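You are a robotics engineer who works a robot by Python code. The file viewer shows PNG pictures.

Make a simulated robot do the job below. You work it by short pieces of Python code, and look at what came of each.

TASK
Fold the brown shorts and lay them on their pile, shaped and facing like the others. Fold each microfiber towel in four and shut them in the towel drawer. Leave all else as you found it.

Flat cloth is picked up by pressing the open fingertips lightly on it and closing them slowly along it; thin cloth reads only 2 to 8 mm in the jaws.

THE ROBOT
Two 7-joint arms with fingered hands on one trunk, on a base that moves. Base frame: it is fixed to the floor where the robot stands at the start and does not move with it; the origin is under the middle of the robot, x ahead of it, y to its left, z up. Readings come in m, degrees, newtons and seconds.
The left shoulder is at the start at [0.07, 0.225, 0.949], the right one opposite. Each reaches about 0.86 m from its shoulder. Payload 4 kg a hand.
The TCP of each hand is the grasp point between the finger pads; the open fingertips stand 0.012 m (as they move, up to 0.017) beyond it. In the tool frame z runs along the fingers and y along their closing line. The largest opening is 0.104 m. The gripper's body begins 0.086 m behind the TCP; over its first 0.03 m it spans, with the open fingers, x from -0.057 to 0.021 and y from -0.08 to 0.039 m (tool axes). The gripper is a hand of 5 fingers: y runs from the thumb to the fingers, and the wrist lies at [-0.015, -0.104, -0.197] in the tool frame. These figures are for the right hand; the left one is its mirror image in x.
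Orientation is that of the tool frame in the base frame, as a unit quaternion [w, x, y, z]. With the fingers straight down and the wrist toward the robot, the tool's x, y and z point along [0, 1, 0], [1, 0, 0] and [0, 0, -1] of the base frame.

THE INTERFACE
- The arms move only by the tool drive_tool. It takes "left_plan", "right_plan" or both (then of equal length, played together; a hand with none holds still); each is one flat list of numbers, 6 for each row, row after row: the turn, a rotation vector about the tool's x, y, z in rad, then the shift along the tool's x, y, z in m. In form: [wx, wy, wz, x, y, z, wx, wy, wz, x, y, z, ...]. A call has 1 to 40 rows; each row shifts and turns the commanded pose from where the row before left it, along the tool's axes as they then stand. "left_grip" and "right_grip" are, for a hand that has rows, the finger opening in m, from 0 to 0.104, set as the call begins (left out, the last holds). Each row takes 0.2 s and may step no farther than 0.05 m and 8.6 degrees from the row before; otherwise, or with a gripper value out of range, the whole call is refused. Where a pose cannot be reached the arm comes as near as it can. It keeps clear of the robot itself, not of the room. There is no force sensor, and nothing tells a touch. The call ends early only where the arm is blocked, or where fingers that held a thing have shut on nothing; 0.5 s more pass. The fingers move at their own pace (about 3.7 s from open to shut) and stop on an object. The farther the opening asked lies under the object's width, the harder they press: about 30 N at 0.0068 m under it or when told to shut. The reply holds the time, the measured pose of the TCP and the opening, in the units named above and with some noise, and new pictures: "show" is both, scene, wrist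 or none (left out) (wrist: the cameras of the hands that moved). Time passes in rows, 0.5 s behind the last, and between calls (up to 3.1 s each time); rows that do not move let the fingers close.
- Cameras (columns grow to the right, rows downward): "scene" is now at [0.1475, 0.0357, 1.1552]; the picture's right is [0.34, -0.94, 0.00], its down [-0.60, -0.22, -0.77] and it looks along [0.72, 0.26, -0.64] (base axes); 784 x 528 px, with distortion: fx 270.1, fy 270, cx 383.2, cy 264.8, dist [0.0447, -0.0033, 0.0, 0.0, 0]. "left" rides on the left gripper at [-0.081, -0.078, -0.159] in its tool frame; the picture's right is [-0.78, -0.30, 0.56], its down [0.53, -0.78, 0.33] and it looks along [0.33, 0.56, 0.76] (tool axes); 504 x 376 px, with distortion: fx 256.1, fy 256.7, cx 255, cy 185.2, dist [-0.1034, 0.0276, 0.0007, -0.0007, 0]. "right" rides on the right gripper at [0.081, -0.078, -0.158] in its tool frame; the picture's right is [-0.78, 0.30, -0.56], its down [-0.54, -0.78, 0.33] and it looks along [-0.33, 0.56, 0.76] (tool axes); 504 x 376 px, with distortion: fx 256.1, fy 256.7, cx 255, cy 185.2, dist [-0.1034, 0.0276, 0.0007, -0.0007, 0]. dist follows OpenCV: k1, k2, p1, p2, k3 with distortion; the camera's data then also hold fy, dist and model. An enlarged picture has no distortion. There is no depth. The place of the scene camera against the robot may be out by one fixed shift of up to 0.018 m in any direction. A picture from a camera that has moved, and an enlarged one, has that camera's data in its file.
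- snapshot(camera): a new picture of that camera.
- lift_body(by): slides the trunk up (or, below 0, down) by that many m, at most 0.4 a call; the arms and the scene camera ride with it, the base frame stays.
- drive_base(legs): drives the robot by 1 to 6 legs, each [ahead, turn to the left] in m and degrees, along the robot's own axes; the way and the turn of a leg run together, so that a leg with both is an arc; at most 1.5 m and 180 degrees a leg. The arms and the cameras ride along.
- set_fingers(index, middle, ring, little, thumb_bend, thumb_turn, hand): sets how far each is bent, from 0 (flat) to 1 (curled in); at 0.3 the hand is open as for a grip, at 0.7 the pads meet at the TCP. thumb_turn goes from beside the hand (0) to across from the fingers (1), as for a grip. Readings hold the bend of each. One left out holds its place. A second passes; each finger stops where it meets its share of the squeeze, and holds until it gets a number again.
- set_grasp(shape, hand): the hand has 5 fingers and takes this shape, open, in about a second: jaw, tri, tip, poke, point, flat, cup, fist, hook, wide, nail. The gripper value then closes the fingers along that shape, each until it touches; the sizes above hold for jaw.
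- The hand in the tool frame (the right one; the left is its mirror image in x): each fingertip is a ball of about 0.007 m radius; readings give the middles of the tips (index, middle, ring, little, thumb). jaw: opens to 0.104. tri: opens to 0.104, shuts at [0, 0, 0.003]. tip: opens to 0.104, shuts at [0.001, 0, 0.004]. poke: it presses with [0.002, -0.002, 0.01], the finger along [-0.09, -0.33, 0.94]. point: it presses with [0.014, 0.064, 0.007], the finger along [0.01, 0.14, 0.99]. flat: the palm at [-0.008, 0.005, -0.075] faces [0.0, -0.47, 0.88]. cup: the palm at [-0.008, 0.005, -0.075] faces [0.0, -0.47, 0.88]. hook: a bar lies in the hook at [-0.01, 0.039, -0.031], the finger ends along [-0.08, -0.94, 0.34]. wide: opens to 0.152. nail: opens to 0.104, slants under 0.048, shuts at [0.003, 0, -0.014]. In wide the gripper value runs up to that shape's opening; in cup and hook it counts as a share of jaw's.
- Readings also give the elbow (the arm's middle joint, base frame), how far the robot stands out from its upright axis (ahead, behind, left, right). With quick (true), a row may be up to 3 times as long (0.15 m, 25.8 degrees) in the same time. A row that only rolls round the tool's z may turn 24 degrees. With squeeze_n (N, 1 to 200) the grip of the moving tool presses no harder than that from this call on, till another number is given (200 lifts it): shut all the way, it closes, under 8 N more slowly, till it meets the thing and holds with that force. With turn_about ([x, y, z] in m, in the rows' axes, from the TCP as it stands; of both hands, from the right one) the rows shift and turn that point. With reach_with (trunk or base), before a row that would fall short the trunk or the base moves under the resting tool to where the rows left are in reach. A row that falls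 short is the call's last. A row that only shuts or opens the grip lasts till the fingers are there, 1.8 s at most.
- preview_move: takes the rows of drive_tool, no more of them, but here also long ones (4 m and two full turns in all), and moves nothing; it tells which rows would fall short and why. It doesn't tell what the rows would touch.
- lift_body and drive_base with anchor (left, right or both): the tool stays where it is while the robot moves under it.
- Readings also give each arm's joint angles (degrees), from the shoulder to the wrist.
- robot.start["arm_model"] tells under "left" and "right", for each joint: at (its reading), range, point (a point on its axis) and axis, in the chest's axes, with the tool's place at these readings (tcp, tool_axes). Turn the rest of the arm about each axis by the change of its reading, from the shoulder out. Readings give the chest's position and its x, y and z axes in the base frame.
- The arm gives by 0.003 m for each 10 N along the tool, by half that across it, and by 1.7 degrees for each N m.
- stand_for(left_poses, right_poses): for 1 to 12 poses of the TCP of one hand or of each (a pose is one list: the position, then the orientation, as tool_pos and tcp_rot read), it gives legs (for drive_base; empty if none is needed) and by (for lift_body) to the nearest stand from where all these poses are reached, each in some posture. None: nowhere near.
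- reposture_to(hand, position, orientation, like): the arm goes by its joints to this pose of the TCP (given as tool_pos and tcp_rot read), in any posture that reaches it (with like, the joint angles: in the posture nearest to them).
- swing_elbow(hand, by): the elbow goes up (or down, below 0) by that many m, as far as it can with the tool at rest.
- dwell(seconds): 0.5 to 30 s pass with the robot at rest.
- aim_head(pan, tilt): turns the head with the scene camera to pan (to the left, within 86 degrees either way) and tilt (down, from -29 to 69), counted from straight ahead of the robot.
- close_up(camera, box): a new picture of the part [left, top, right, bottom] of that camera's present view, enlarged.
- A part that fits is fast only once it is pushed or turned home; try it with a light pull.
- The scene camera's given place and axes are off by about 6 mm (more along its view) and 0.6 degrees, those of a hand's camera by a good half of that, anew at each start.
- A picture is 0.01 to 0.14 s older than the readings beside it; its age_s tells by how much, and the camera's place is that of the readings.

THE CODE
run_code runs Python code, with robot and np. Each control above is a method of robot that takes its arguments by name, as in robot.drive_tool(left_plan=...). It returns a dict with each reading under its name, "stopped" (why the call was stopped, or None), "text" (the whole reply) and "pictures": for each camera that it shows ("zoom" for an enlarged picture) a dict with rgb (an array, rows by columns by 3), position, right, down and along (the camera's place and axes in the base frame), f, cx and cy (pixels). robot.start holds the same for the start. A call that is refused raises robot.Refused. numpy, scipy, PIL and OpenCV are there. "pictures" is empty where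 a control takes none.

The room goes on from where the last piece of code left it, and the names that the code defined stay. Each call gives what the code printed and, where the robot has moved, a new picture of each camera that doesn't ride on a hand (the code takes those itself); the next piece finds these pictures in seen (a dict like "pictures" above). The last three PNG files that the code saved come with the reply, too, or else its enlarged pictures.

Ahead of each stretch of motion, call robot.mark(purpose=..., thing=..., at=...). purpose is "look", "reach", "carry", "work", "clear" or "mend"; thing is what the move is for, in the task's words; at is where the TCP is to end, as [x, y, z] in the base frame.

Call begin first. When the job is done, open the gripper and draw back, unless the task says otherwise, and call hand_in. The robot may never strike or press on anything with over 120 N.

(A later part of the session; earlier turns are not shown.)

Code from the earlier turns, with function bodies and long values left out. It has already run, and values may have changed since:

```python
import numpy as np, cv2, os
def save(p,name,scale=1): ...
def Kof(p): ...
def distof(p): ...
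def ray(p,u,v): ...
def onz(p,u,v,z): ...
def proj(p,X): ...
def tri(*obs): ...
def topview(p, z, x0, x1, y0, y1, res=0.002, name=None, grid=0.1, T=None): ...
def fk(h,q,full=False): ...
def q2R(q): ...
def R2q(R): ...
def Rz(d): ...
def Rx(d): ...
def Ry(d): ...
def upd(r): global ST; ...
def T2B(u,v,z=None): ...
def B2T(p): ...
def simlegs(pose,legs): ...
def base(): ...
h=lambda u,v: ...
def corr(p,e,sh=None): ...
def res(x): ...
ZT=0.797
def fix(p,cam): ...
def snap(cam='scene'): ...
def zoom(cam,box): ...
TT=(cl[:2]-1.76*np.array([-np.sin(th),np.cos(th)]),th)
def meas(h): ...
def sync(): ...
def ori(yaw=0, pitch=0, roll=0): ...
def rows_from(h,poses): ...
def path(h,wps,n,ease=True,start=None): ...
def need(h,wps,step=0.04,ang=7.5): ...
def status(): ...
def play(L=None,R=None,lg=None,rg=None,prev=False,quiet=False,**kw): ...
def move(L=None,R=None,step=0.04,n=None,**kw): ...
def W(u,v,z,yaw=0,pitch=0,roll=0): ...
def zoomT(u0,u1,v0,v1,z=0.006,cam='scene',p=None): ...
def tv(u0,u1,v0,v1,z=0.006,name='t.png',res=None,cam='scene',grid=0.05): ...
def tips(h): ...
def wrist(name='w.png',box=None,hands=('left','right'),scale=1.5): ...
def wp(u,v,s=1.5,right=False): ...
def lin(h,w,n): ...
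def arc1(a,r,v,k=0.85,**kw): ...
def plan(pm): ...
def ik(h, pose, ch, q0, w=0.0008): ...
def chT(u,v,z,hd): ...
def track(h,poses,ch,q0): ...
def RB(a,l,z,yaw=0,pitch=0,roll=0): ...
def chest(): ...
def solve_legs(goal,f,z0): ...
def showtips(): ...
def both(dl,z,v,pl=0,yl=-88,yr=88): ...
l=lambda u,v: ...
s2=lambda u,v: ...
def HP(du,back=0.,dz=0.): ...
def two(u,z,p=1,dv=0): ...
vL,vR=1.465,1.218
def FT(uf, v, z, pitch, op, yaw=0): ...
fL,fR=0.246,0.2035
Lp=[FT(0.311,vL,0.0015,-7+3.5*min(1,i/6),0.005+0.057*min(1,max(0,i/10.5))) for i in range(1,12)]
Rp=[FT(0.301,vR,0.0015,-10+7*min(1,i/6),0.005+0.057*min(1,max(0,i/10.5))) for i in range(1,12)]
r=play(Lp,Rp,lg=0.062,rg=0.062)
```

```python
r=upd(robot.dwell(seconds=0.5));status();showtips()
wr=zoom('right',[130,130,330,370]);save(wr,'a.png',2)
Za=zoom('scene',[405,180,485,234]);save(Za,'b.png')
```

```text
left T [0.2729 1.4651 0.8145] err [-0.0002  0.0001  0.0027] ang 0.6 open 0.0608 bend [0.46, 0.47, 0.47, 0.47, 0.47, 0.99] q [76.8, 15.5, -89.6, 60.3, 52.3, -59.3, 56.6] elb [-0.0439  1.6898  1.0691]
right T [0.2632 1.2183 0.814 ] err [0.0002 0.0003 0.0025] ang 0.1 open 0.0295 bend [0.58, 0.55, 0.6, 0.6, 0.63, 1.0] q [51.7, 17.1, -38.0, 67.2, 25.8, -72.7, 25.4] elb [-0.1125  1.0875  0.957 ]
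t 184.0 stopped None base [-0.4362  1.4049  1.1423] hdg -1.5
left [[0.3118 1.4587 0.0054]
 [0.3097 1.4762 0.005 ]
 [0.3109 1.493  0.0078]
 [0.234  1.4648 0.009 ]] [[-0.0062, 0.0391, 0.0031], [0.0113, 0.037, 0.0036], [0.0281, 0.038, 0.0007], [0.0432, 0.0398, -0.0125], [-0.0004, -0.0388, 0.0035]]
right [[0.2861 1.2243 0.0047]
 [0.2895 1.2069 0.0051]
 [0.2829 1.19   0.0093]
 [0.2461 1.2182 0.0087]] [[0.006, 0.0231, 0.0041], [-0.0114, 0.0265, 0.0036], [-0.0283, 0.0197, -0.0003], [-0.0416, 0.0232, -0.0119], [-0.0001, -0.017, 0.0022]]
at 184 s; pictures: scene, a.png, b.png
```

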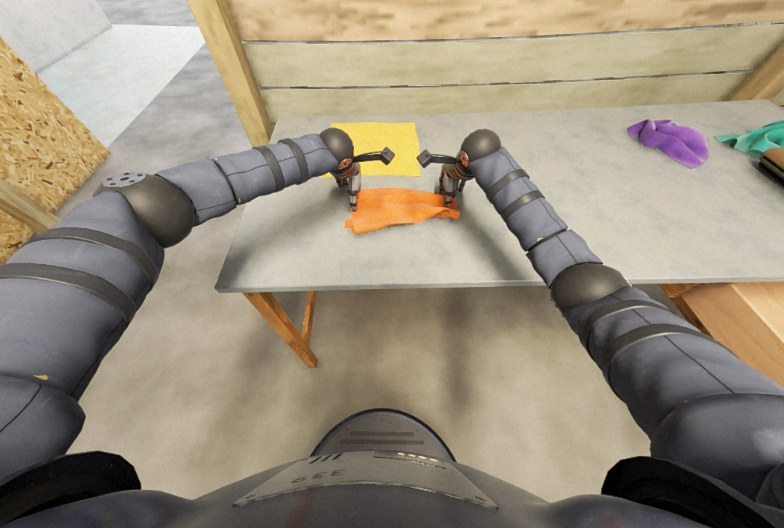

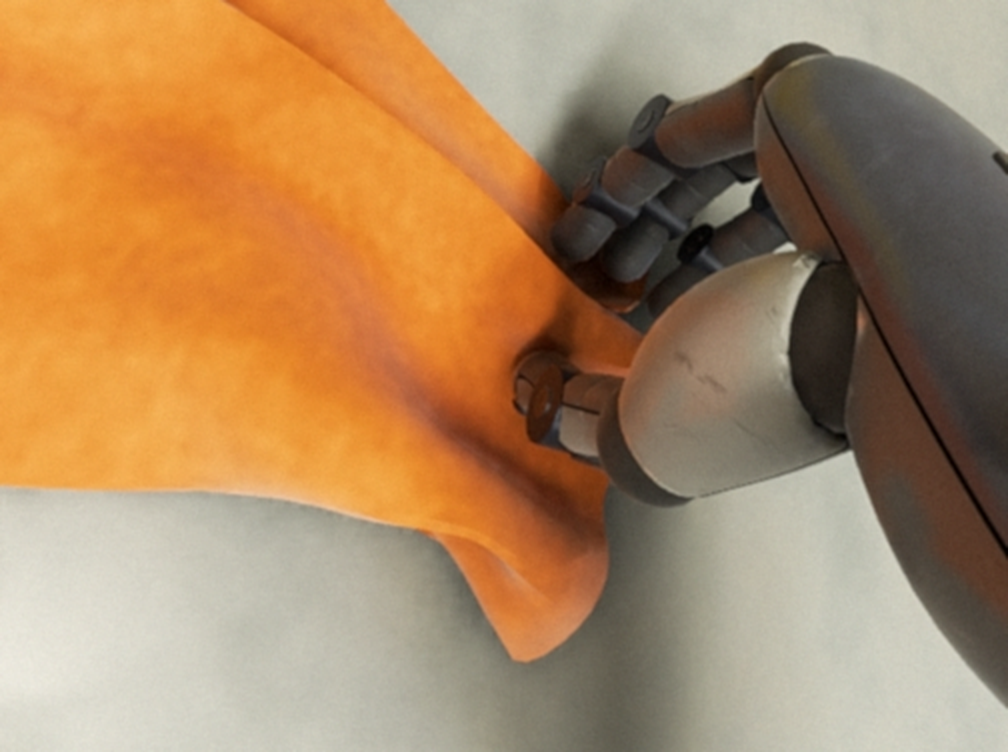

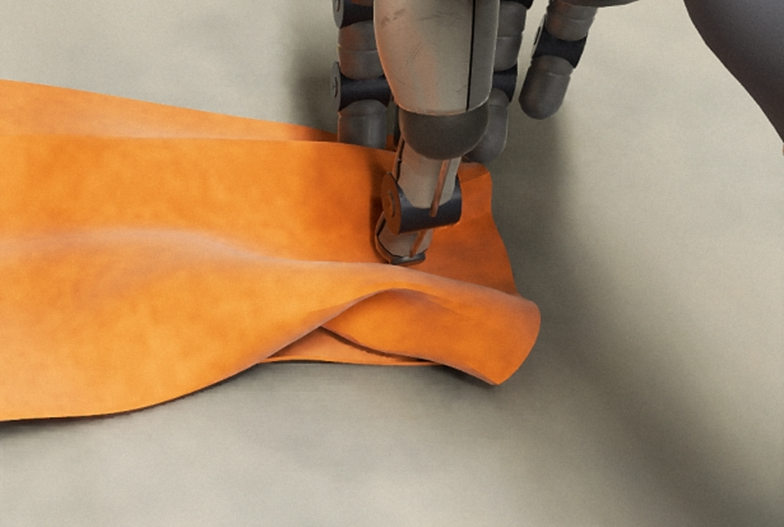

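```python
a=W(0.273,vL,0.0128,0,-0.5);b=W(0.264,vR,0.0132,0,-1)
r=play(lin('left',a,2),lin('right',b,2),quiet=True);showtips()
r=play([a]*11,[b]*11,lg=0.004,rg=0.004);showtips()
w2=wrist('w2.png',[120,100,420,330])
Z=zoom('scene',[320,160,490,260]);save(Z,'z.png')
```

```text
left [[0.3108 1.4594 0.0052]
 [0.3091 1.4761 0.0055]
 [0.3102 1.4929 0.0083]
 [0.2333 1.4646 0.0058]] [[-0.0053, 0.0388, 0.0039], [0.0113, 0.037, 0.0036], [0.0281, 0.038, 0.0007], [0.0432, 0.0398, -0.0125], [-0.0004, -0.0388, 0.0035]]
right [[0.2869 1.2245 0.0054]
 [0.2903 1.2071 0.0059]
 [0.2835 1.1902 0.01  ]
 [0.2468 1.2184 0.008 ]] [[0.006, 0.0231, 0.0041], [-0.0114, 0.0265, 0.0036], [-0.0283, 0.0197, -0.0003], [-0.0416, 0.0232, -0.0119], [-0.0001, -0.017, 0.0022]]
left T [0.2723 1.4644 0.8135] err [-0.0007 -0.0006  0.0037] ang 0.4 open 0.0028 bend [0.7, 0.71, 0.72, 0.72, 0.67, 1.0] q [76.3, 16.8, -90.3, 63.3, 48.5, -58.3, 60.2] elb [-0.0458  1.6972  1.066 ]
right T [0.2639 1.2182 0.813 ] err [-0.0001  0.0002  0.0028] ang 0.3 open 0.0149 bend [0.63, 0.62, 0.65, 0.65, 0.73, 1.0] q [50.4, 17.7, -38.1, 69.1, 24.4, -71.1, 26.4] elb [-0.1182  1.0832  0.952 ]
t 189.0 stopped None base [-0.4365  1.4047  1.1423] hdg -1.5
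left [[0.2793 1.4592 0.005 ]
 [0.277  1.4757 0.0053]
 [0.2731 1.4919 0.0094]
 [0.2632 1.4658 0.0076]] [[-0.0052, 0.007, 0.0045], [0.0113, 0.0047, 0.0041], [0.0275, 0.0007, 0.0], [0.0433, 0.0029, -0.0115], [0.0013, -0.0091, 0.0019]]
right [[0.2814 1.2235 0.0061]
 [0.2812 1.2079 0.0059]
 [0.2773 1.1906 0.0084]
 [0.2672 1.2204 0.0112]] [[0.0053, 0.0175, 0.0027], [-0.0103, 0.0173, 0.0029], [-0.0276, 0.0134, 0.0005], [-0.0432, 0.0164, -0.0113], [0.0022, 0.0033, -0.0023]]
at 189 s; pictures: scene, w2.png, z.png
```

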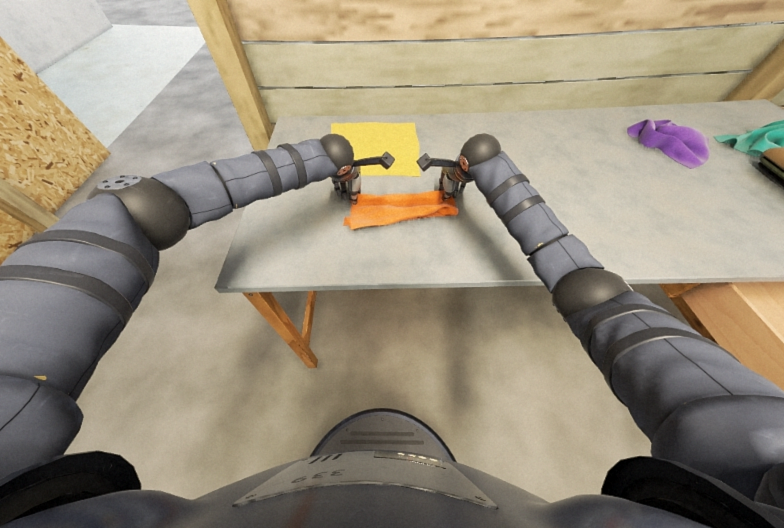

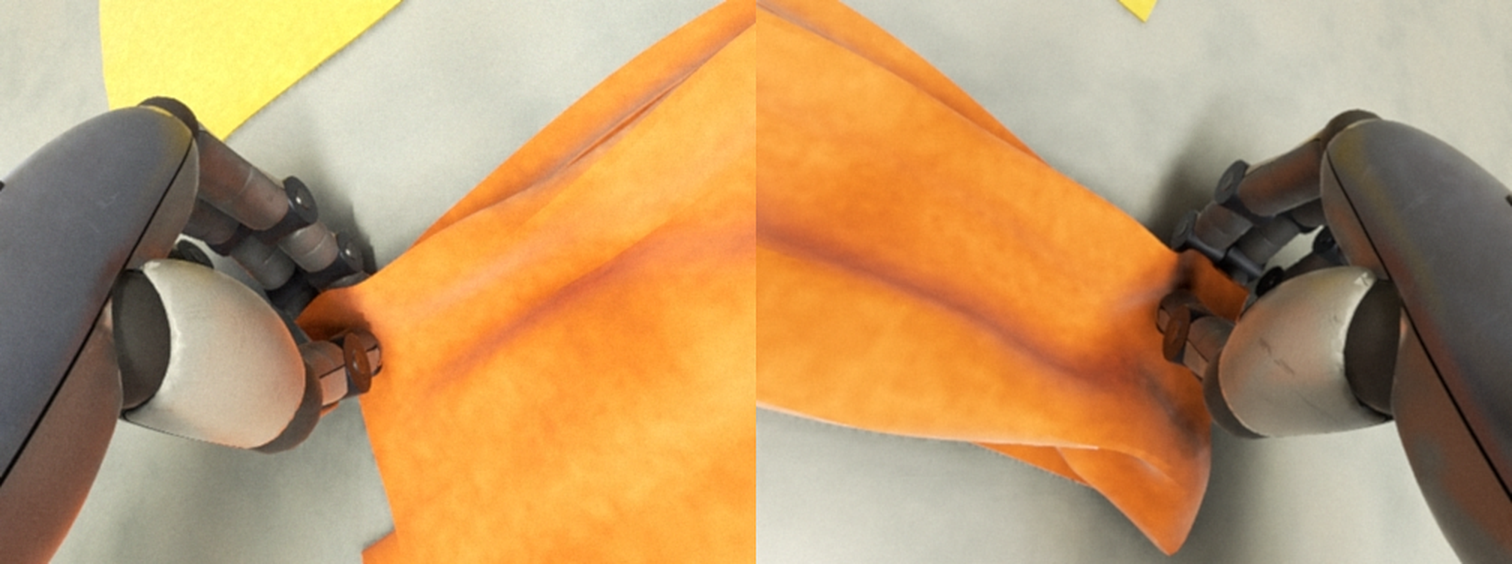

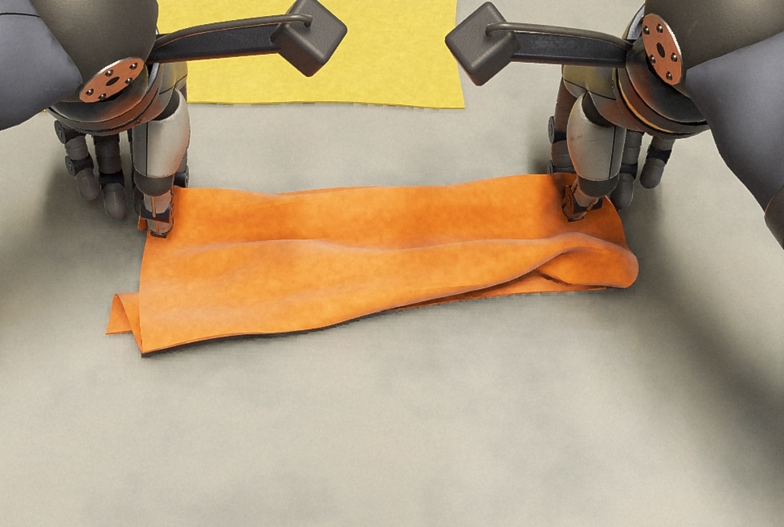

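```python
vL,vR=1.462,1.221
r=move(L=[W(0.272,vL,0.075,0,0)],R=[W(0.268,vR,0.075,0,0)],step=0.015);showtips()
w2=wrist('w2.png',[120,100,420,330])
Z=zoom('scene',[320,140,490,260]);save(Z,'z.png')
```

```text
left T [0.2715 1.4621 0.873 ] err [-0.0005  0.0001  0.001 ] ang 0.2 open 0.0022 bend [0.7, 0.71, 0.72, 0.72, 0.67, 1.0] q [80.7, 18.4, -87.2, 68.0, 50.9, -64.6, 58.9] elb [-0.0436  1.706   1.092 ]
right T [0.2674 1.2208 0.8727] err [-0.0006 -0.0002  0.0007] ang 0.2 open 0.0146 bend [0.62, 0.62, 0.65, 0.65, 0.73, 1.0] q [54.7, 17.9, -36.7, 72.8, 25.6, -78.0, 26.3] elb [-0.1042  1.0822  0.972 ]
t 190.7 stopped None base [-0.4354  1.4047  1.1423] hdg -1.5
left [[0.2772 1.4565 0.0654]
 [0.2762 1.4734 0.0649]
 [0.2723 1.4896 0.0689]
 [0.2624 1.4635 0.0671]] [[-0.0056, 0.0057, 0.0036], [0.0113, 0.0047, 0.0041], [0.0275, 0.0007, 0.0], [0.0433, 0.0029, -0.0115], [0.0013, -0.0091, 0.0019]]
right [[0.285  1.2281 0.0646]
 [0.2847 1.2105 0.0659]
 [0.2808 1.1932 0.0683]
 [0.2707 1.223  0.071 ]] [[0.0073, 0.0176, 0.0041], [-0.0103, 0.0173, 0.0029], [-0.0276, 0.0134, 0.0005], [-0.0432, 0.0164, -0.0113], [0.0022, 0.0033, -0.0023]]
at 191 s; pictures: scene, w2.png, z.png
```

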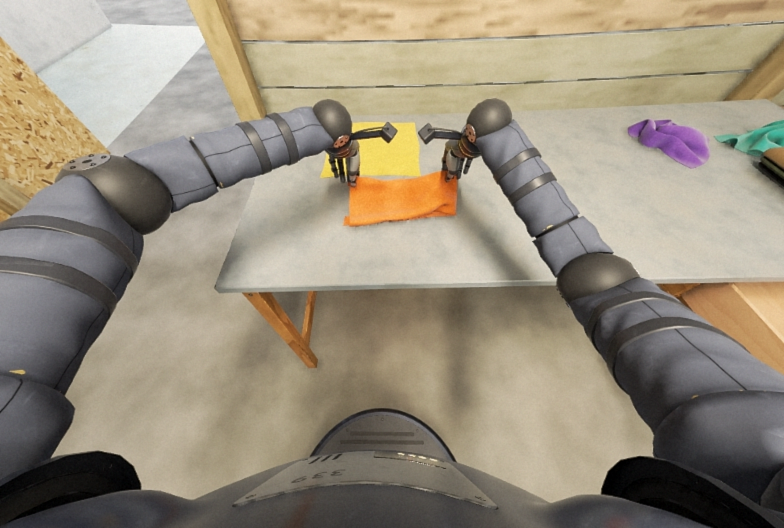

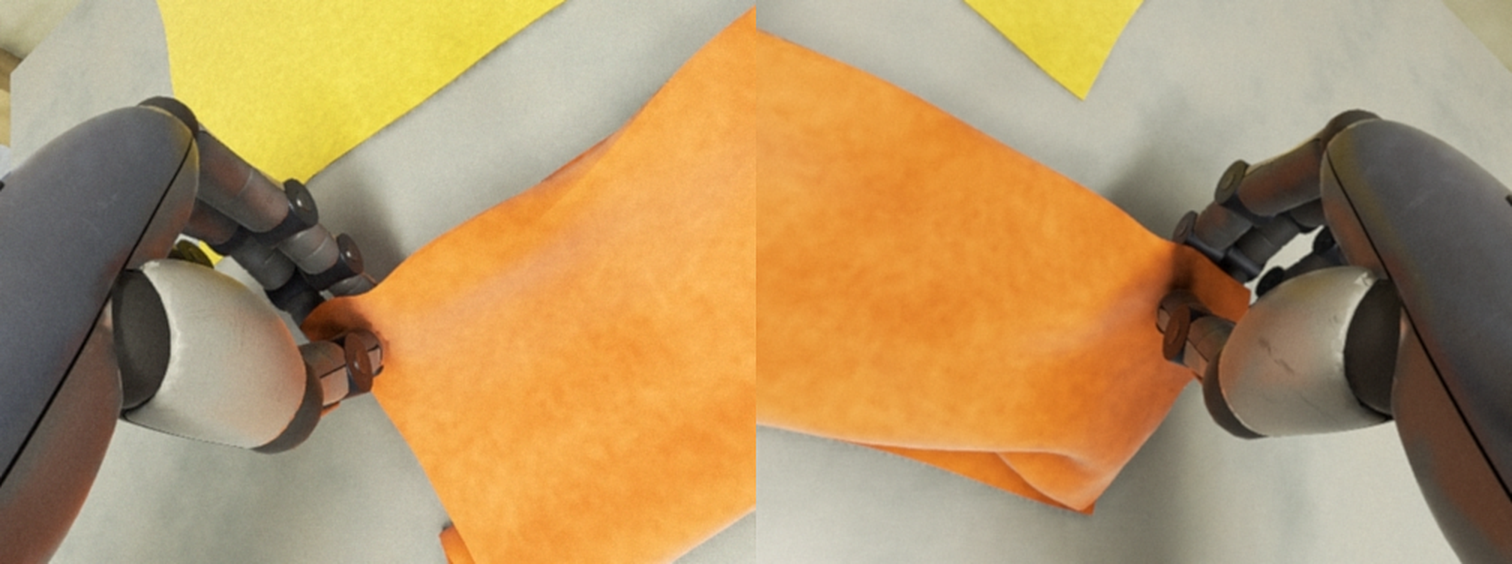

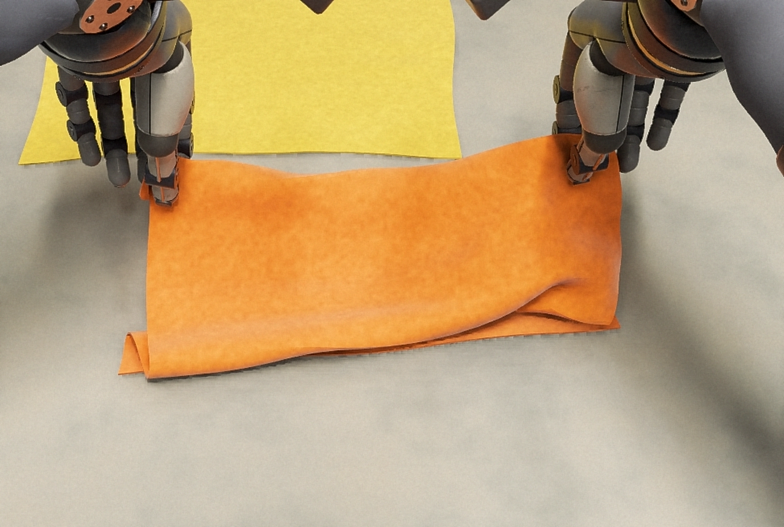

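```python
Lw=[W(0.21,vL,0.19,0,6),W(0.075,vL,0.255,0,12)];Rw=[W(0.2,vR,0.175,0,6),W(0.066,vR,0.235,0,12)]
r=move(L=Lw+[W(0.27,vL,0.025,0,-5)],R=Rw+[W(0.25,vR,0.025,0,-5)],prev=True)
if 'every row is in reach' in r['text']:
    r=move(L=Lw,R=Rw,step=0.03);showtips()
    w2=wrist('w2.png')
    Z=zoom('scene',[270,120,520,310]);save(Z,'z.png')
```

```text
every row is in reach
left fingertips at the last pose, as now bent (base frame): [[0.724, 1.435, 0.819], [0.721, 1.452, 0.819], [0.715, 1.468, 0.823], [0.715, 1.483, 0.835], [0.707, 1.44, 0.822]]
right fingertips at the last pose, as now bent (base frame): [[0.748, 1.208, 0.817], [0.751, 1.19, 0.818], [0.75, 1.173, 0.821], [0.755, 1.159, 0.833], [0.735, 1.201, 0.824]]
left T [0.0741 1.4627 1.0537] err [-0.0009  0.0007  0.0017] ang 0.1 open 0.0022 bend [0.7, 0.71, 0.72, 0.72, 0.67, 1.0] q [97.5, 33.1, -81.3, 123.5, 53.1, -96.9, 86.7] elb [-0.0726  1.7849  1.183 ]
right T [0.0655 1.221  1.0325] err [-0.0005 -0.      0.0005] ang 0.2 open 0.0146 bend [0.62, 0.62, 0.65, 0.66, 0.73, 1.0] q [53.4, 35.9, -33.0, 131.5, 35.0, -109.3, 49.3] elb [-0.146   0.9882  0.993 ]
t 194.4 stopped None base [-0.4357  1.4048  1.1423] hdg -1.5
left [[0.0805 1.4571 0.2474]
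 [0.0796 1.474  0.2466]
 [0.0748 1.4902 0.2498]
 [0.0656 1.464  0.246 ]] [[-0.0056, 0.0057, 0.0036], [0.0113, 0.0047, 0.0041], [0.0275, 0.0007, 0.0], [0.0433, 0.0029, -0.0115], [0.0013, -0.0091, 0.0019]]
right [[0.0836 1.2282 0.2282]
 [0.083  1.2106 0.2293]
 [0.0786 1.1933 0.2309]
 [0.0682 1.2231 0.2314]] [[0.0073, 0.0176, 0.0041], [-0.0103, 0.0173, 0.0029], [-0.0276, 0.0134, 0.0005], [-0.0428, 0.015, -0.0115], [0.0022, 0.0033, -0.0023]]
at 196 s; pictures: scene, w2.png, z.png
```

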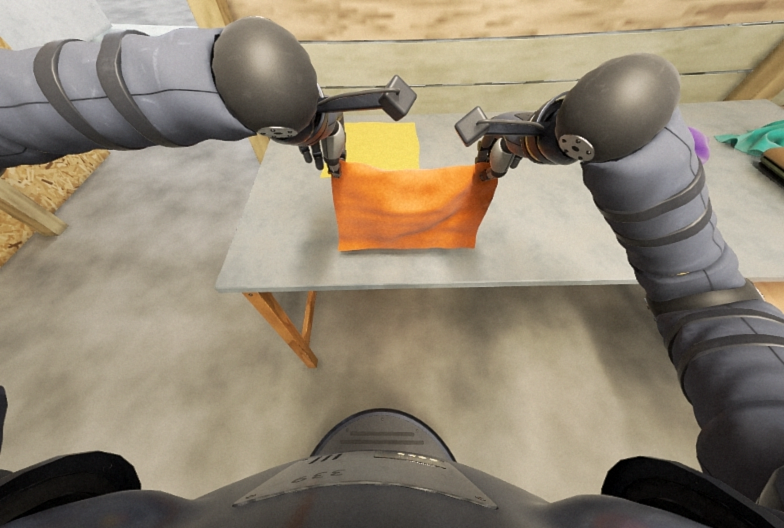

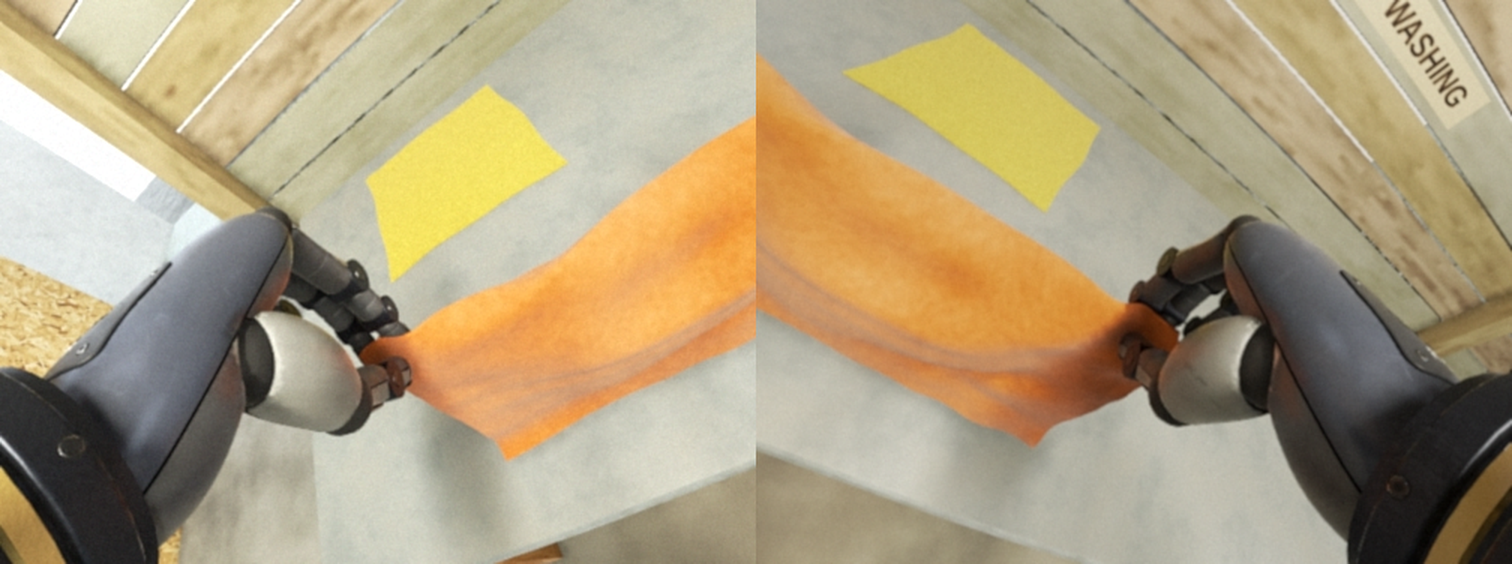

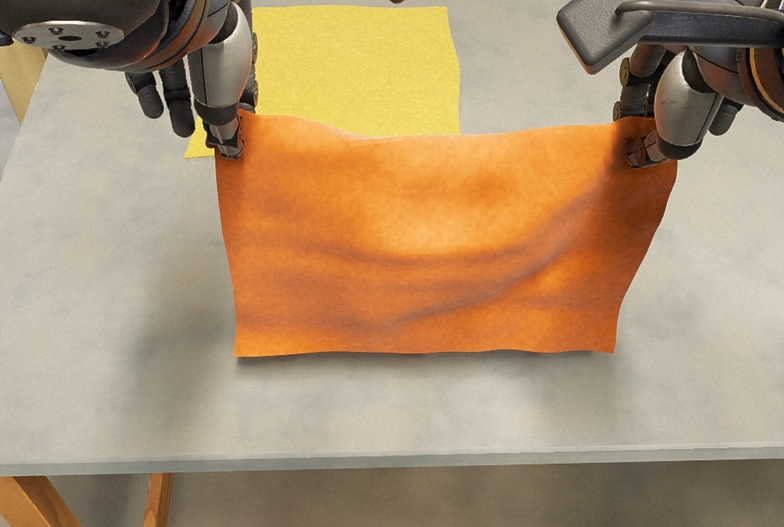

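```python
Lw=[W(0.02,vL,0.24,0,20),W(0.035,vL,0.212,0,18),W(0.14,vL,0.118,0,8),W(0.25,vL,0.026,0,-6)]
Rw=[W(0.011,vR,0.22,0,20),W(0.026,vR,0.192,0,18),W(0.12,vR,0.108,0,8),W(0.221,vR,0.026,0,-6)]
r=move(L=Lw,R=Rw,step=0.028,prev=True)
if 'every row is in reach' in r['text']:
    r=move(L=Lw,R=Rw,step=0.028);showtips()
    w2=wrist('w2.png')
    Z=tv(-0.03,0.4,1.1,1.6,z=0.006)
```

```text
right hand would fall short: row 4, 5 (row 4: joint 4 at its end (1 is at the shoulder); short by 0.004 m and 1.0 degrees; another posture of the arm reaches the last pose; with reach_with the robot looks for a place from which the rows are in reach)
left fingertips at the last pose, as now bent (base frame): [[0.704, 1.432, 0.82], [0.701, 1.449, 0.82], [0.695, 1.465, 0.824], [0.696, 1.481, 0.836], [0.688, 1.437, 0.823]]
right fingertips at the last pose, as now bent (base frame): [[0.719, 1.204, 0.818], [0.723, 1.186, 0.819], [0.721, 1.169, 0.822], [0.726, 1.154, 0.834], [0.707, 1.197, 0.825]]
at 197 s; pictures: scene
```

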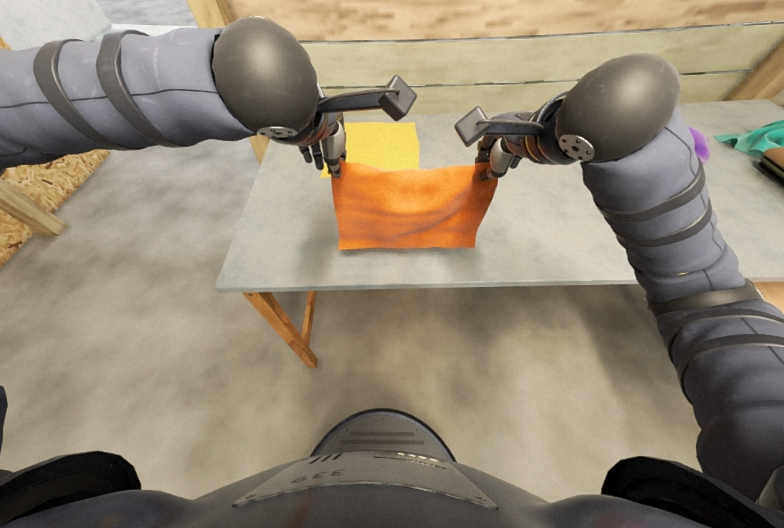

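```python
Lw=[W(0.035,vL,0.24,0,15),W(0.047,vL,0.212,0,14),W(0.148,vL,0.118,0,6),W(0.258,vL,0.026,0,-6)]
Rw=[W(0.026,vR,0.22,0,15),W(0.038,vR,0.192,0,14),W(0.128,vR,0.108,0,6),W(0.229,vR,0.026,0,-6)]
r=move(L=Lw,R=Rw,step=0.028,prev=True)
if 'every row is in reach' in r['text']:
    r=move(L=Lw,R=Rw,step=0.028);showtips()
    w2=wrist('w2.png')
    Z=tv(-0.03,0.4,1.1,1.6,z=0.006)
```

```text
every row is in reach
left fingertips at the last pose, as now bent (base frame): [[0.712, 1.433, 0.82], [0.708, 1.45, 0.82], [0.703, 1.466, 0.824], [0.704, 1.482, 0.836], [0.695, 1.438, 0.823]]
right fingertips at the last pose, as now bent (base frame): [[0.727, 1.205, 0.818], [0.73, 1.187, 0.819], [0.729, 1.17, 0.822], [0.733, 1.156, 0.834], [0.714, 1.198, 0.825]]
left T [0.2571 1.4625 0.8237] err [-0.0009  0.0005  0.0007] ang 0.2 open 0.0022 bend [0.7, 0.71, 0.72, 0.72, 0.67, 1.0] q [79.0, 16.5, -91.4, 63.5, 56.4, -62.2, 57.3] elb [-0.043   1.6958  1.08  ]
right T [0.2282 1.2206 0.8236] err [-0.0008 -0.0004  0.0006] ang 0.3 open 0.0133 bend [0.62, 0.63, 0.66, 0.66, 0.73, 1.0] q [55.5, 25.5, -50.8, 76.4, 36.1, -76.0, 35.1] elb [-0.1157  1.0445  0.98  ]
t 201.0 stopped None base [-0.4354  1.4047  1.142 ] hdg -1.5
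left [[0.2624 1.4569 0.0155]
 [0.2614 1.4738 0.0151]
 [0.2579 1.49   0.0196]
 [0.2478 1.4618 0.0188]] [[-0.0056, 0.0057, 0.0036], [0.0113, 0.0047, 0.0041], [0.0275, 0.0007, 0.0], [0.0433, 0.0029, -0.0115], [-0.0007, -0.0091, 0.0019]]
right [[0.2451 1.2242 0.0143]
 [0.2449 1.2099 0.0156]
 [0.2421 1.1919 0.0185]
 [0.2311 1.2216 0.0206]] [[0.0035, 0.0174, 0.0035], [-0.0108, 0.017, 0.0023], [-0.0288, 0.0139, -0.0002], [-0.0428, 0.015, -0.0115], [0.0009, 0.0028, -0.0013]]
at 201 s; pictures: scene, w2.png, t.png
```

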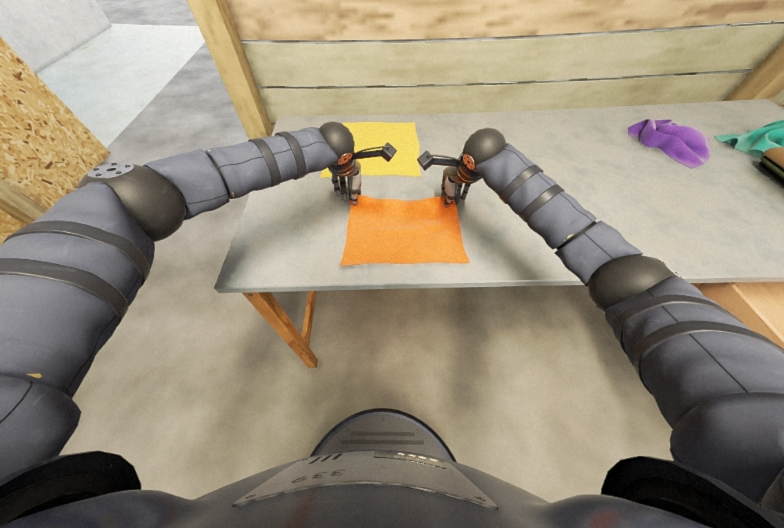

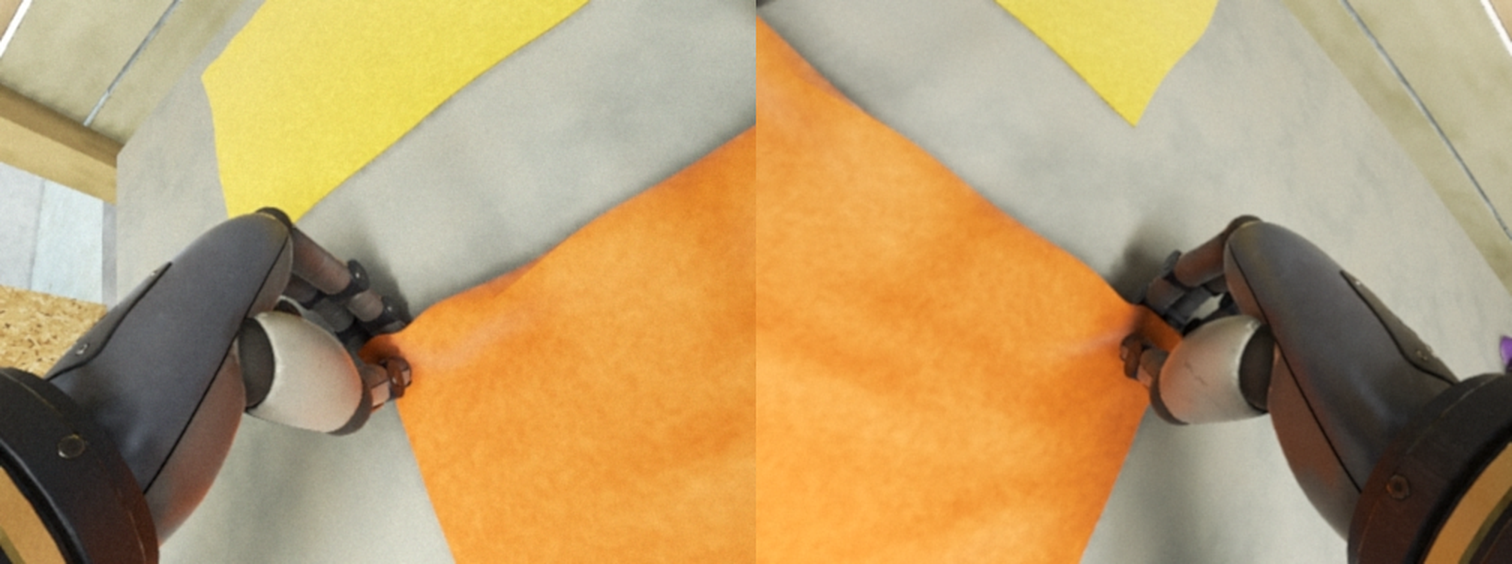

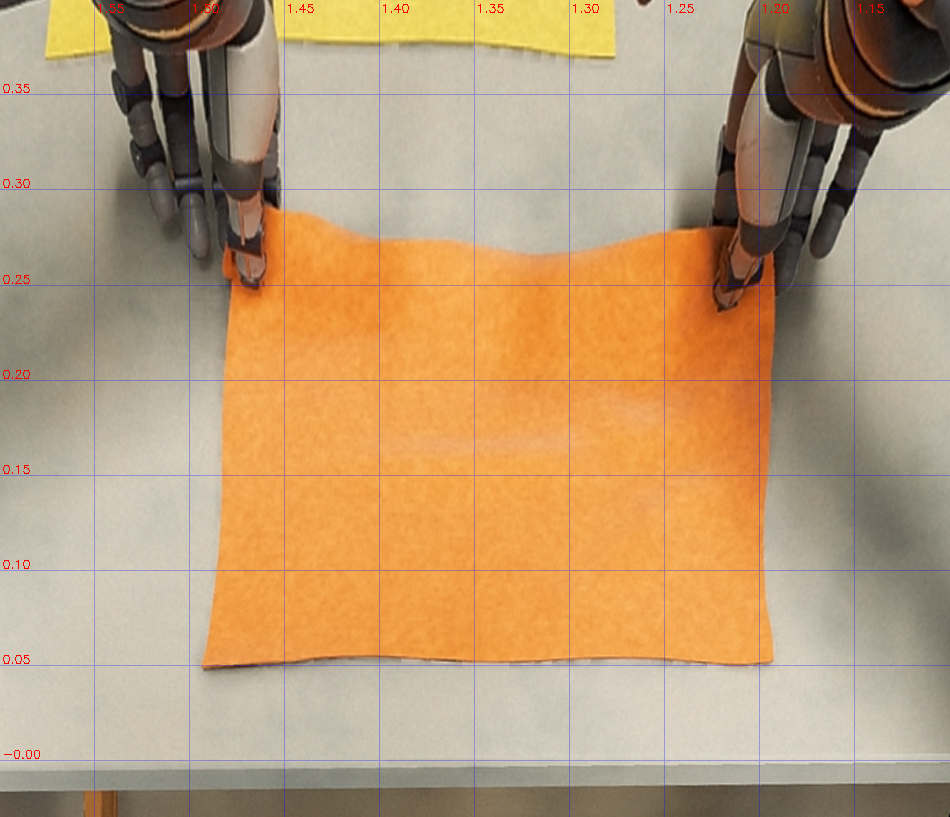

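```python
vL,vR=1.464,1.219
a=W(0.262,vL,0.0142,0,-1);b=W(0.236,vR,0.0142,0,-1.5)
r=play(lin('left',a,3),lin('right',b,3),quiet=True);showtips()
Lp=lin('left',W(0.262+0.04,vL,0.0142,0,-0.7),15);Rp=lin('right',W(0.236+0.052,vR,0.0142,0,-0.7),17)
Lp+=[Lp[-1]]*2
r=play(Lp,Rp,lg=0.085,rg=0.102);showtips()
w2=wrist('w2.png')
Z=tv(-0.03,0.4,1.1,1.6,z=0.006)
```

```text
left [[0.2664 1.4582 0.0072]
 [0.2655 1.4751 0.0067]
 [0.2616 1.4914 0.0108]
 [0.2509 1.4637 0.0081]] [[-0.0056, 0.0057, 0.0036], [0.0113, 0.0047, 0.0041], [0.0275, 0.0007, 0.0], [0.0433, 0.0029, -0.0115], [-0.0002, -0.0099, 0.0029]]
right [[0.2521 1.2234 0.0066]
 [0.2518 1.2091 0.0078]
 [0.2489 1.191  0.0103]
 [0.2388 1.2203 0.013 ]] [[0.0035, 0.0174, 0.0035], [-0.0108, 0.017, 0.0023], [-0.0288, 0.0139, -0.0002], [-0.0428, 0.015, -0.0115], [0.0005, 0.0039, -0.0025]]
left T [0.3016 1.4639 0.8125] err [-0.0004 -0.0001  0.0013] ang 0.2 open 0.0843 bend [0.37, 0.39, 0.37, 0.39, 0.38, 0.99] q [77.1, 11.6, -90.6, 51.3, 53.3, -54.5, 53.3] elb [-0.0401  1.6671  1.069 ]
right T [0.2877 1.2187 0.8128] err [-0.0003 -0.0003  0.0016] ang 0.2 open 0.1008 bend [0.31, 0.31, 0.31, 0.32, 0.3, 0.97] q [58.5, 19.6, -50.6, 61.0, 33.3, -64.3, 30.3] elb [-0.0969  1.0761  0.988 ]
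t 205.9 stopped None base [-0.4358  1.4048  1.142 ] hdg -1.5
left [[0.3519 1.4573 0.0036]
 [0.3497 1.4753 0.004 ]
 [0.3514 1.491  0.0085]
 [0.2505 1.4639 0.0067]] [[-0.0064, 0.0503, 0.0043], [0.0116, 0.0481, 0.0039], [0.0273, 0.0497, -0.0006], [0.0427, 0.0475, -0.0154], [-0.0001, -0.0511, 0.0024]]
right [[0.3463 1.2243 0.005 ]
 [0.3458 1.2074 0.0039]
 [0.3455 1.1903 0.0082]
 [0.2292 1.2184 0.0069]] [[0.0056, 0.0586, 0.0032], [-0.0113, 0.0581, 0.0043], [-0.0284, 0.0578, 0.0], [-0.043, 0.0554, -0.0176], [-0.0003, -0.0585, 0.0025]]
at 206 s; pictures: scene, w2.png, t.png
```

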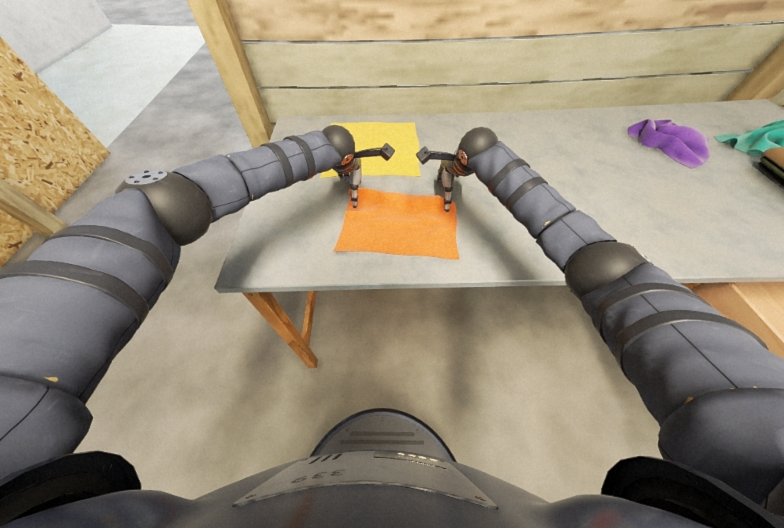

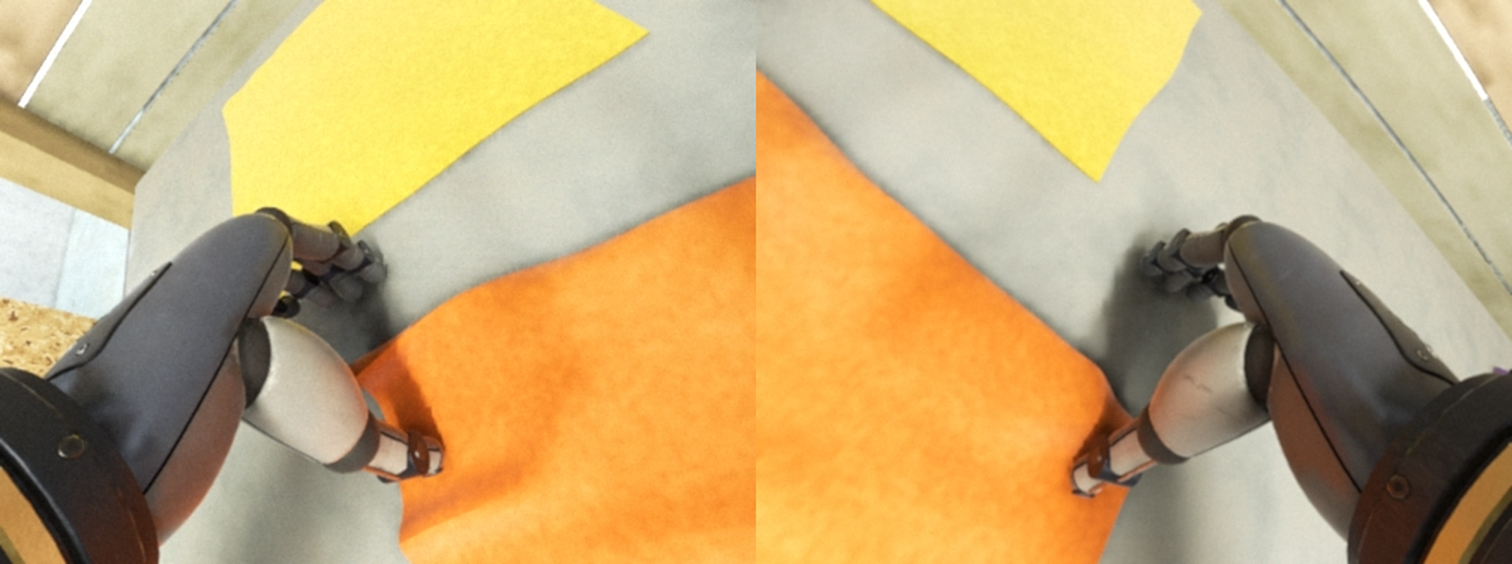

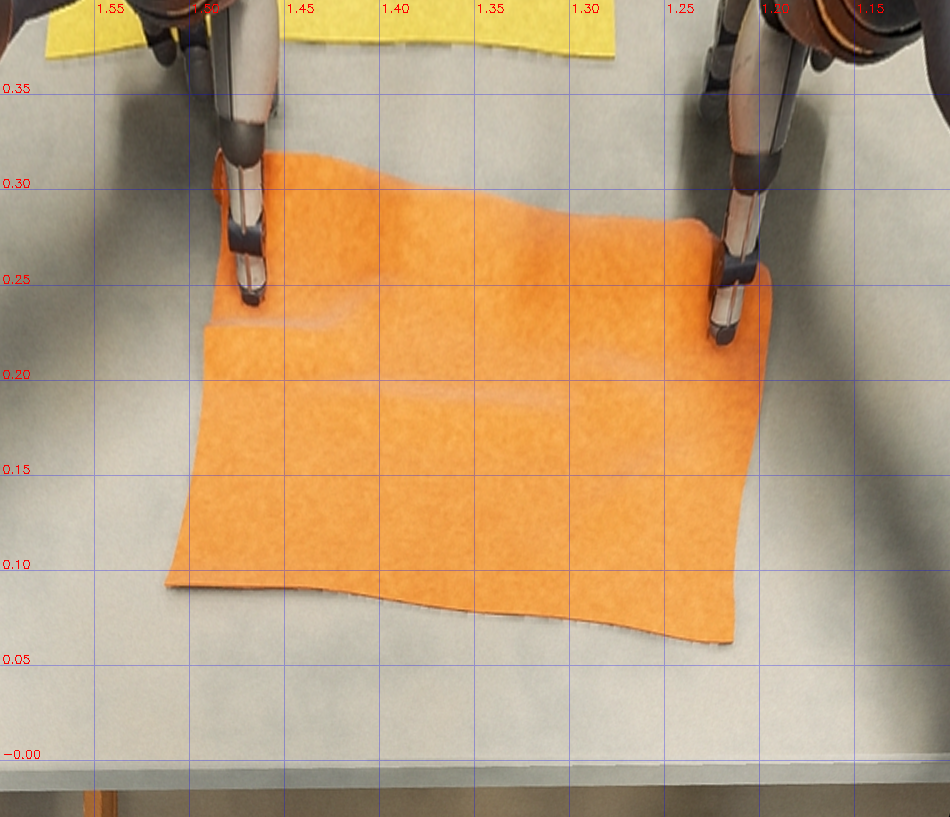

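```python
robot.mark(purpose='mend',thing='near corners of the orange microfiber towel',at=[float(x) for x in T2B(0.1,1.238,ZT+0.013)])
gl,gr=(0.127,1.482),(0.100,1.238)
Lw=[W(0.295,vL,0.05,0,0),W(0.2,1.475,0.062,-3,0),W(*gl,0.04,-5,-0.7)];Rw=[W(0.28,vR,0.05,0,0),W(0.18,1.23,0.062,-3,0),W(*gr,0.04,-5,-0.7)]
r=move(L=Lw,R=Rw,n=12,prev=True)
if 'every row is in reach' in r['text']:
    r=move(L=Lw,R=Rw,n=12,lg=0.046,rg=0.046);showtips()
    w=wrist('w.png')
    ims=[topview(w[k],ZT+0.006,0.0,0.25,*vv,0.0005,None,T=TT,grid=0.025) for k,vv in(('left',(1.33,1.58)),('right',(1.14,1.39)))];save(np.hstack(ims),'t.png')
```

```text
every row is in reach
left fingertips at the last pose, as now bent (base frame): [[0.624, 1.437, 0.833], [0.621, 1.454, 0.833], [0.622, 1.47, 0.837], [0.619, 1.486, 0.852], [0.522, 1.437, 0.835]]
right fingertips at the last pose, as now bent (base frame): [[0.639, 1.204, 0.834], [0.64, 1.187, 0.833], [0.641, 1.17, 0.837], [0.639, 1.154, 0.855], [0.523, 1.191, 0.836]]
left T [0.1262 1.4821 0.8375] err [-0.0008  0.0001  0.0005] ang 0.3 open 0.0456 bend [0.52, 0.52, 0.52, 0.52, 0.52, 1.0] q [78.5, 35.0, -94.7, 105.9, 41.7, -70.6, 77.4] elb [-0.0814  1.7943  1.084 ]
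right T [0.1002 1.2388 0.8381] err [0.0002 0.0008 0.0011] ang 0.4 open 0.0456 bend [0.52, 0.52, 0.52, 0.52, 0.53, 1.0] q [43.6, 36.6, -52.1, 113.3, 26.1, -89.3, 58.1] elb [-0.1771  0.9897  0.951 ]
t 208.8 stopped None base [-0.4356  1.4048  1.1416] hdg -1.5
left [[0.1558 1.4736 0.0297]
 [0.1566 1.4906 0.029 ]
 [0.1594 1.5065 0.0332]
 [0.0953 1.4844 0.0301]] [[-0.0059, 0.0302, 0.0036], [0.0111, 0.0296, 0.0043], [0.0272, 0.0309, 0.0], [0.0423, 0.0336, -0.0125], [-0.0003, -0.031, 0.0036]]
right [[0.1305 1.2422 0.0304]
 [0.1296 1.2251 0.0305]
 [0.1274 1.2086 0.034 ]
 [0.0691 1.2416 0.0313]] [[0.0061, 0.0299, 0.0035], [-0.011, 0.0306, 0.0034], [-0.0276, 0.0299, -0.0002], [-0.0432, 0.0323, -0.0114], [0.0, -0.0312, 0.003]]
at 209 s; pictures: scene, w.png, t.png
```

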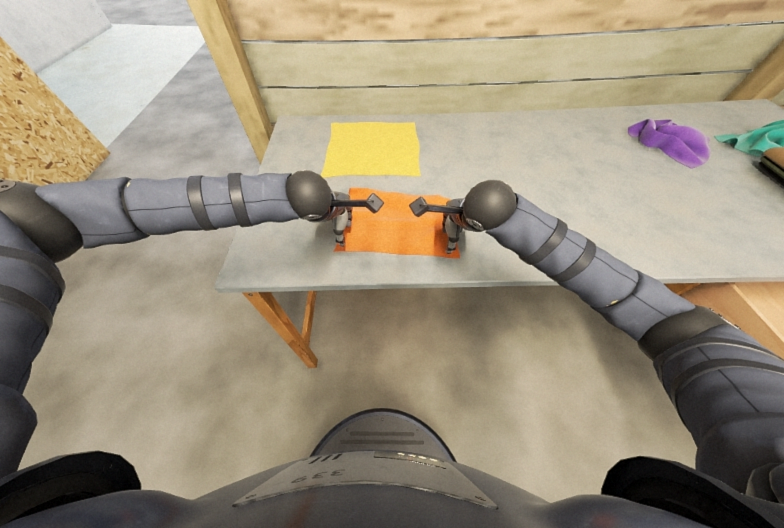

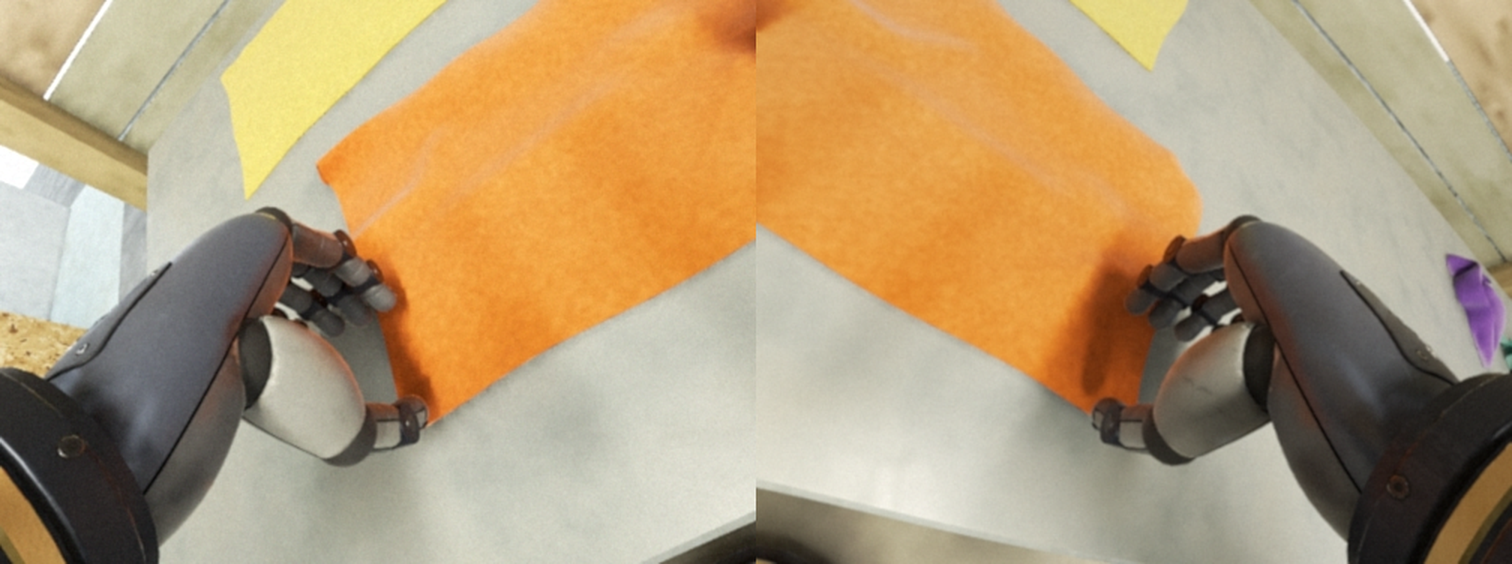

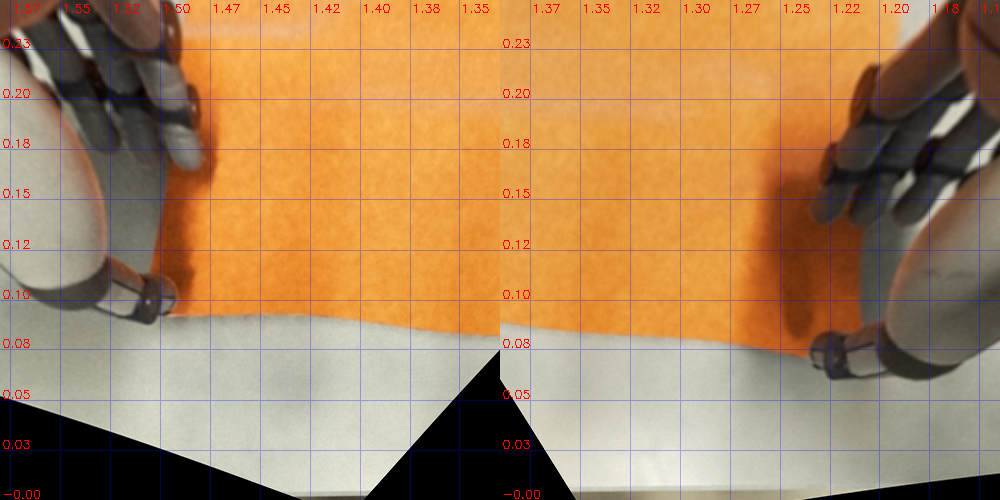

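```python
gl,gr=(0.128,1.481),(0.106,1.237)
a,b=W(*gl,0.0128,-5,-0.7),W(*gr,0.0128,-5,-0.7)
r=move(L=[a],R=[b],step=0.012,quiet=True);showtips()
r=play([a]*9,[b]*9,lg=0.004,rg=0.004,quiet=True);showtips()
w1=wrist('w1.png',[120,100,420,330])
r=move(L=[W(gl[0]+0.008,gl[1]-0.002,0.055,-5,0)],R=[W(gr[0]+0.01,gr[1]+0.002,0.055,-5,0)],step=0.015);showtips()
w2=wrist('w2.png',[120,100,420,330])
Z=zoom('scene',[310,165,490,285]);save(Z,'z.png')
```

```text
left [[0.1579 1.4726 0.005 ]
 [0.1587 1.4896 0.0043]
 [0.1615 1.5056 0.0086]
 [0.0974 1.4835 0.0054]] [[-0.0059, 0.0302, 0.0036], [0.0111, 0.0296, 0.0043], [0.0272, 0.0309, 0.0], [0.0423, 0.0336, -0.0125], [-0.0003, -0.031, 0.0036]]
right [[0.1364 1.2406 0.0051]
 [0.1354 1.2235 0.0058]
 [0.1334 1.207  0.0088]
 [0.075  1.24   0.0058]] [[0.0061, 0.0299, 0.0035], [-0.011, 0.0304, 0.0028], [-0.0276, 0.0299, -0.0002], [-0.0432, 0.0323, -0.0114], [0.0, -0.0312, 0.003]]
left [[0.1331 1.4742 0.0047]
 [0.1348 1.4908 0.0046]
 [0.1306 1.5079 0.0073]
 [0.1197 1.4809 0.006 ]] [[-0.0061, 0.0051, 0.0041], [0.0106, 0.0054, 0.0041], [0.0273, -0.0003, 0.0014], [0.0419, 0.0024, -0.0123], [-0.0006, -0.0088, 0.0029]]
right [[0.1142 1.2424 0.0048]
 [0.1157 1.2248 0.0056]
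 [0.1073 1.2081 0.0074]
 [0.0986 1.238  0.0065]] [[0.006, 0.0071, 0.0042], [-0.0114, 0.0102, 0.0033], [-0.0288, 0.0033, 0.0015], [-0.0429, 0.0048, -0.0123], [0.0002, -0.008, 0.0025]]
left T [0.136  1.4788 0.8526] err [-0.     -0.0002  0.0006] ang 0.2 open 0.0 bend [0.7, 0.7, 0.72, 0.72, 0.7, 1.0] q [80.2, 34.3, -93.9, 104.6, 43.9, -71.0, 76.0] elb [-0.0768  1.7906  1.091 ]
right T [0.116  1.2392 0.8527] err [-0.      0.0002  0.0007] ang 0.3 open 0.0 bend [0.7, 0.69, 0.71, 0.71, 0.7, 1.0] q [45.8, 35.1, -50.8, 111.0, 27.2, -90.0, 56.2] elb [-0.1661  0.9962  0.955 ]
t 215.2 stopped None base [-0.4355  1.4047  1.1406] hdg -1.5
left [[0.1405 1.4723 0.0445]
 [0.1423 1.4889 0.0445]
 [0.138  1.5061 0.0471]
 [0.1271 1.479  0.0457]] [[-0.0061, 0.0051, 0.0041], [0.0106, 0.0054, 0.0041], [0.0273, -0.0003, 0.0014], [0.0419, 0.0024, -0.0123], [-0.0006, -0.0088, 0.0029]]
right [[0.1236 1.2446 0.0445]
 [0.1238 1.2282 0.0445]
 [0.1155 1.2112 0.0479]
 [0.108  1.2402 0.0462]] [[0.006, 0.0071, 0.0042], [-0.0103, 0.0088, 0.0042], [-0.028, 0.0021, 0.0007], [-0.0435, 0.0034, -0.0116], [0.0002, -0.008, 0.0025]]
at 215 s; pictures: scene, w1.png, w2.png, z.png
```

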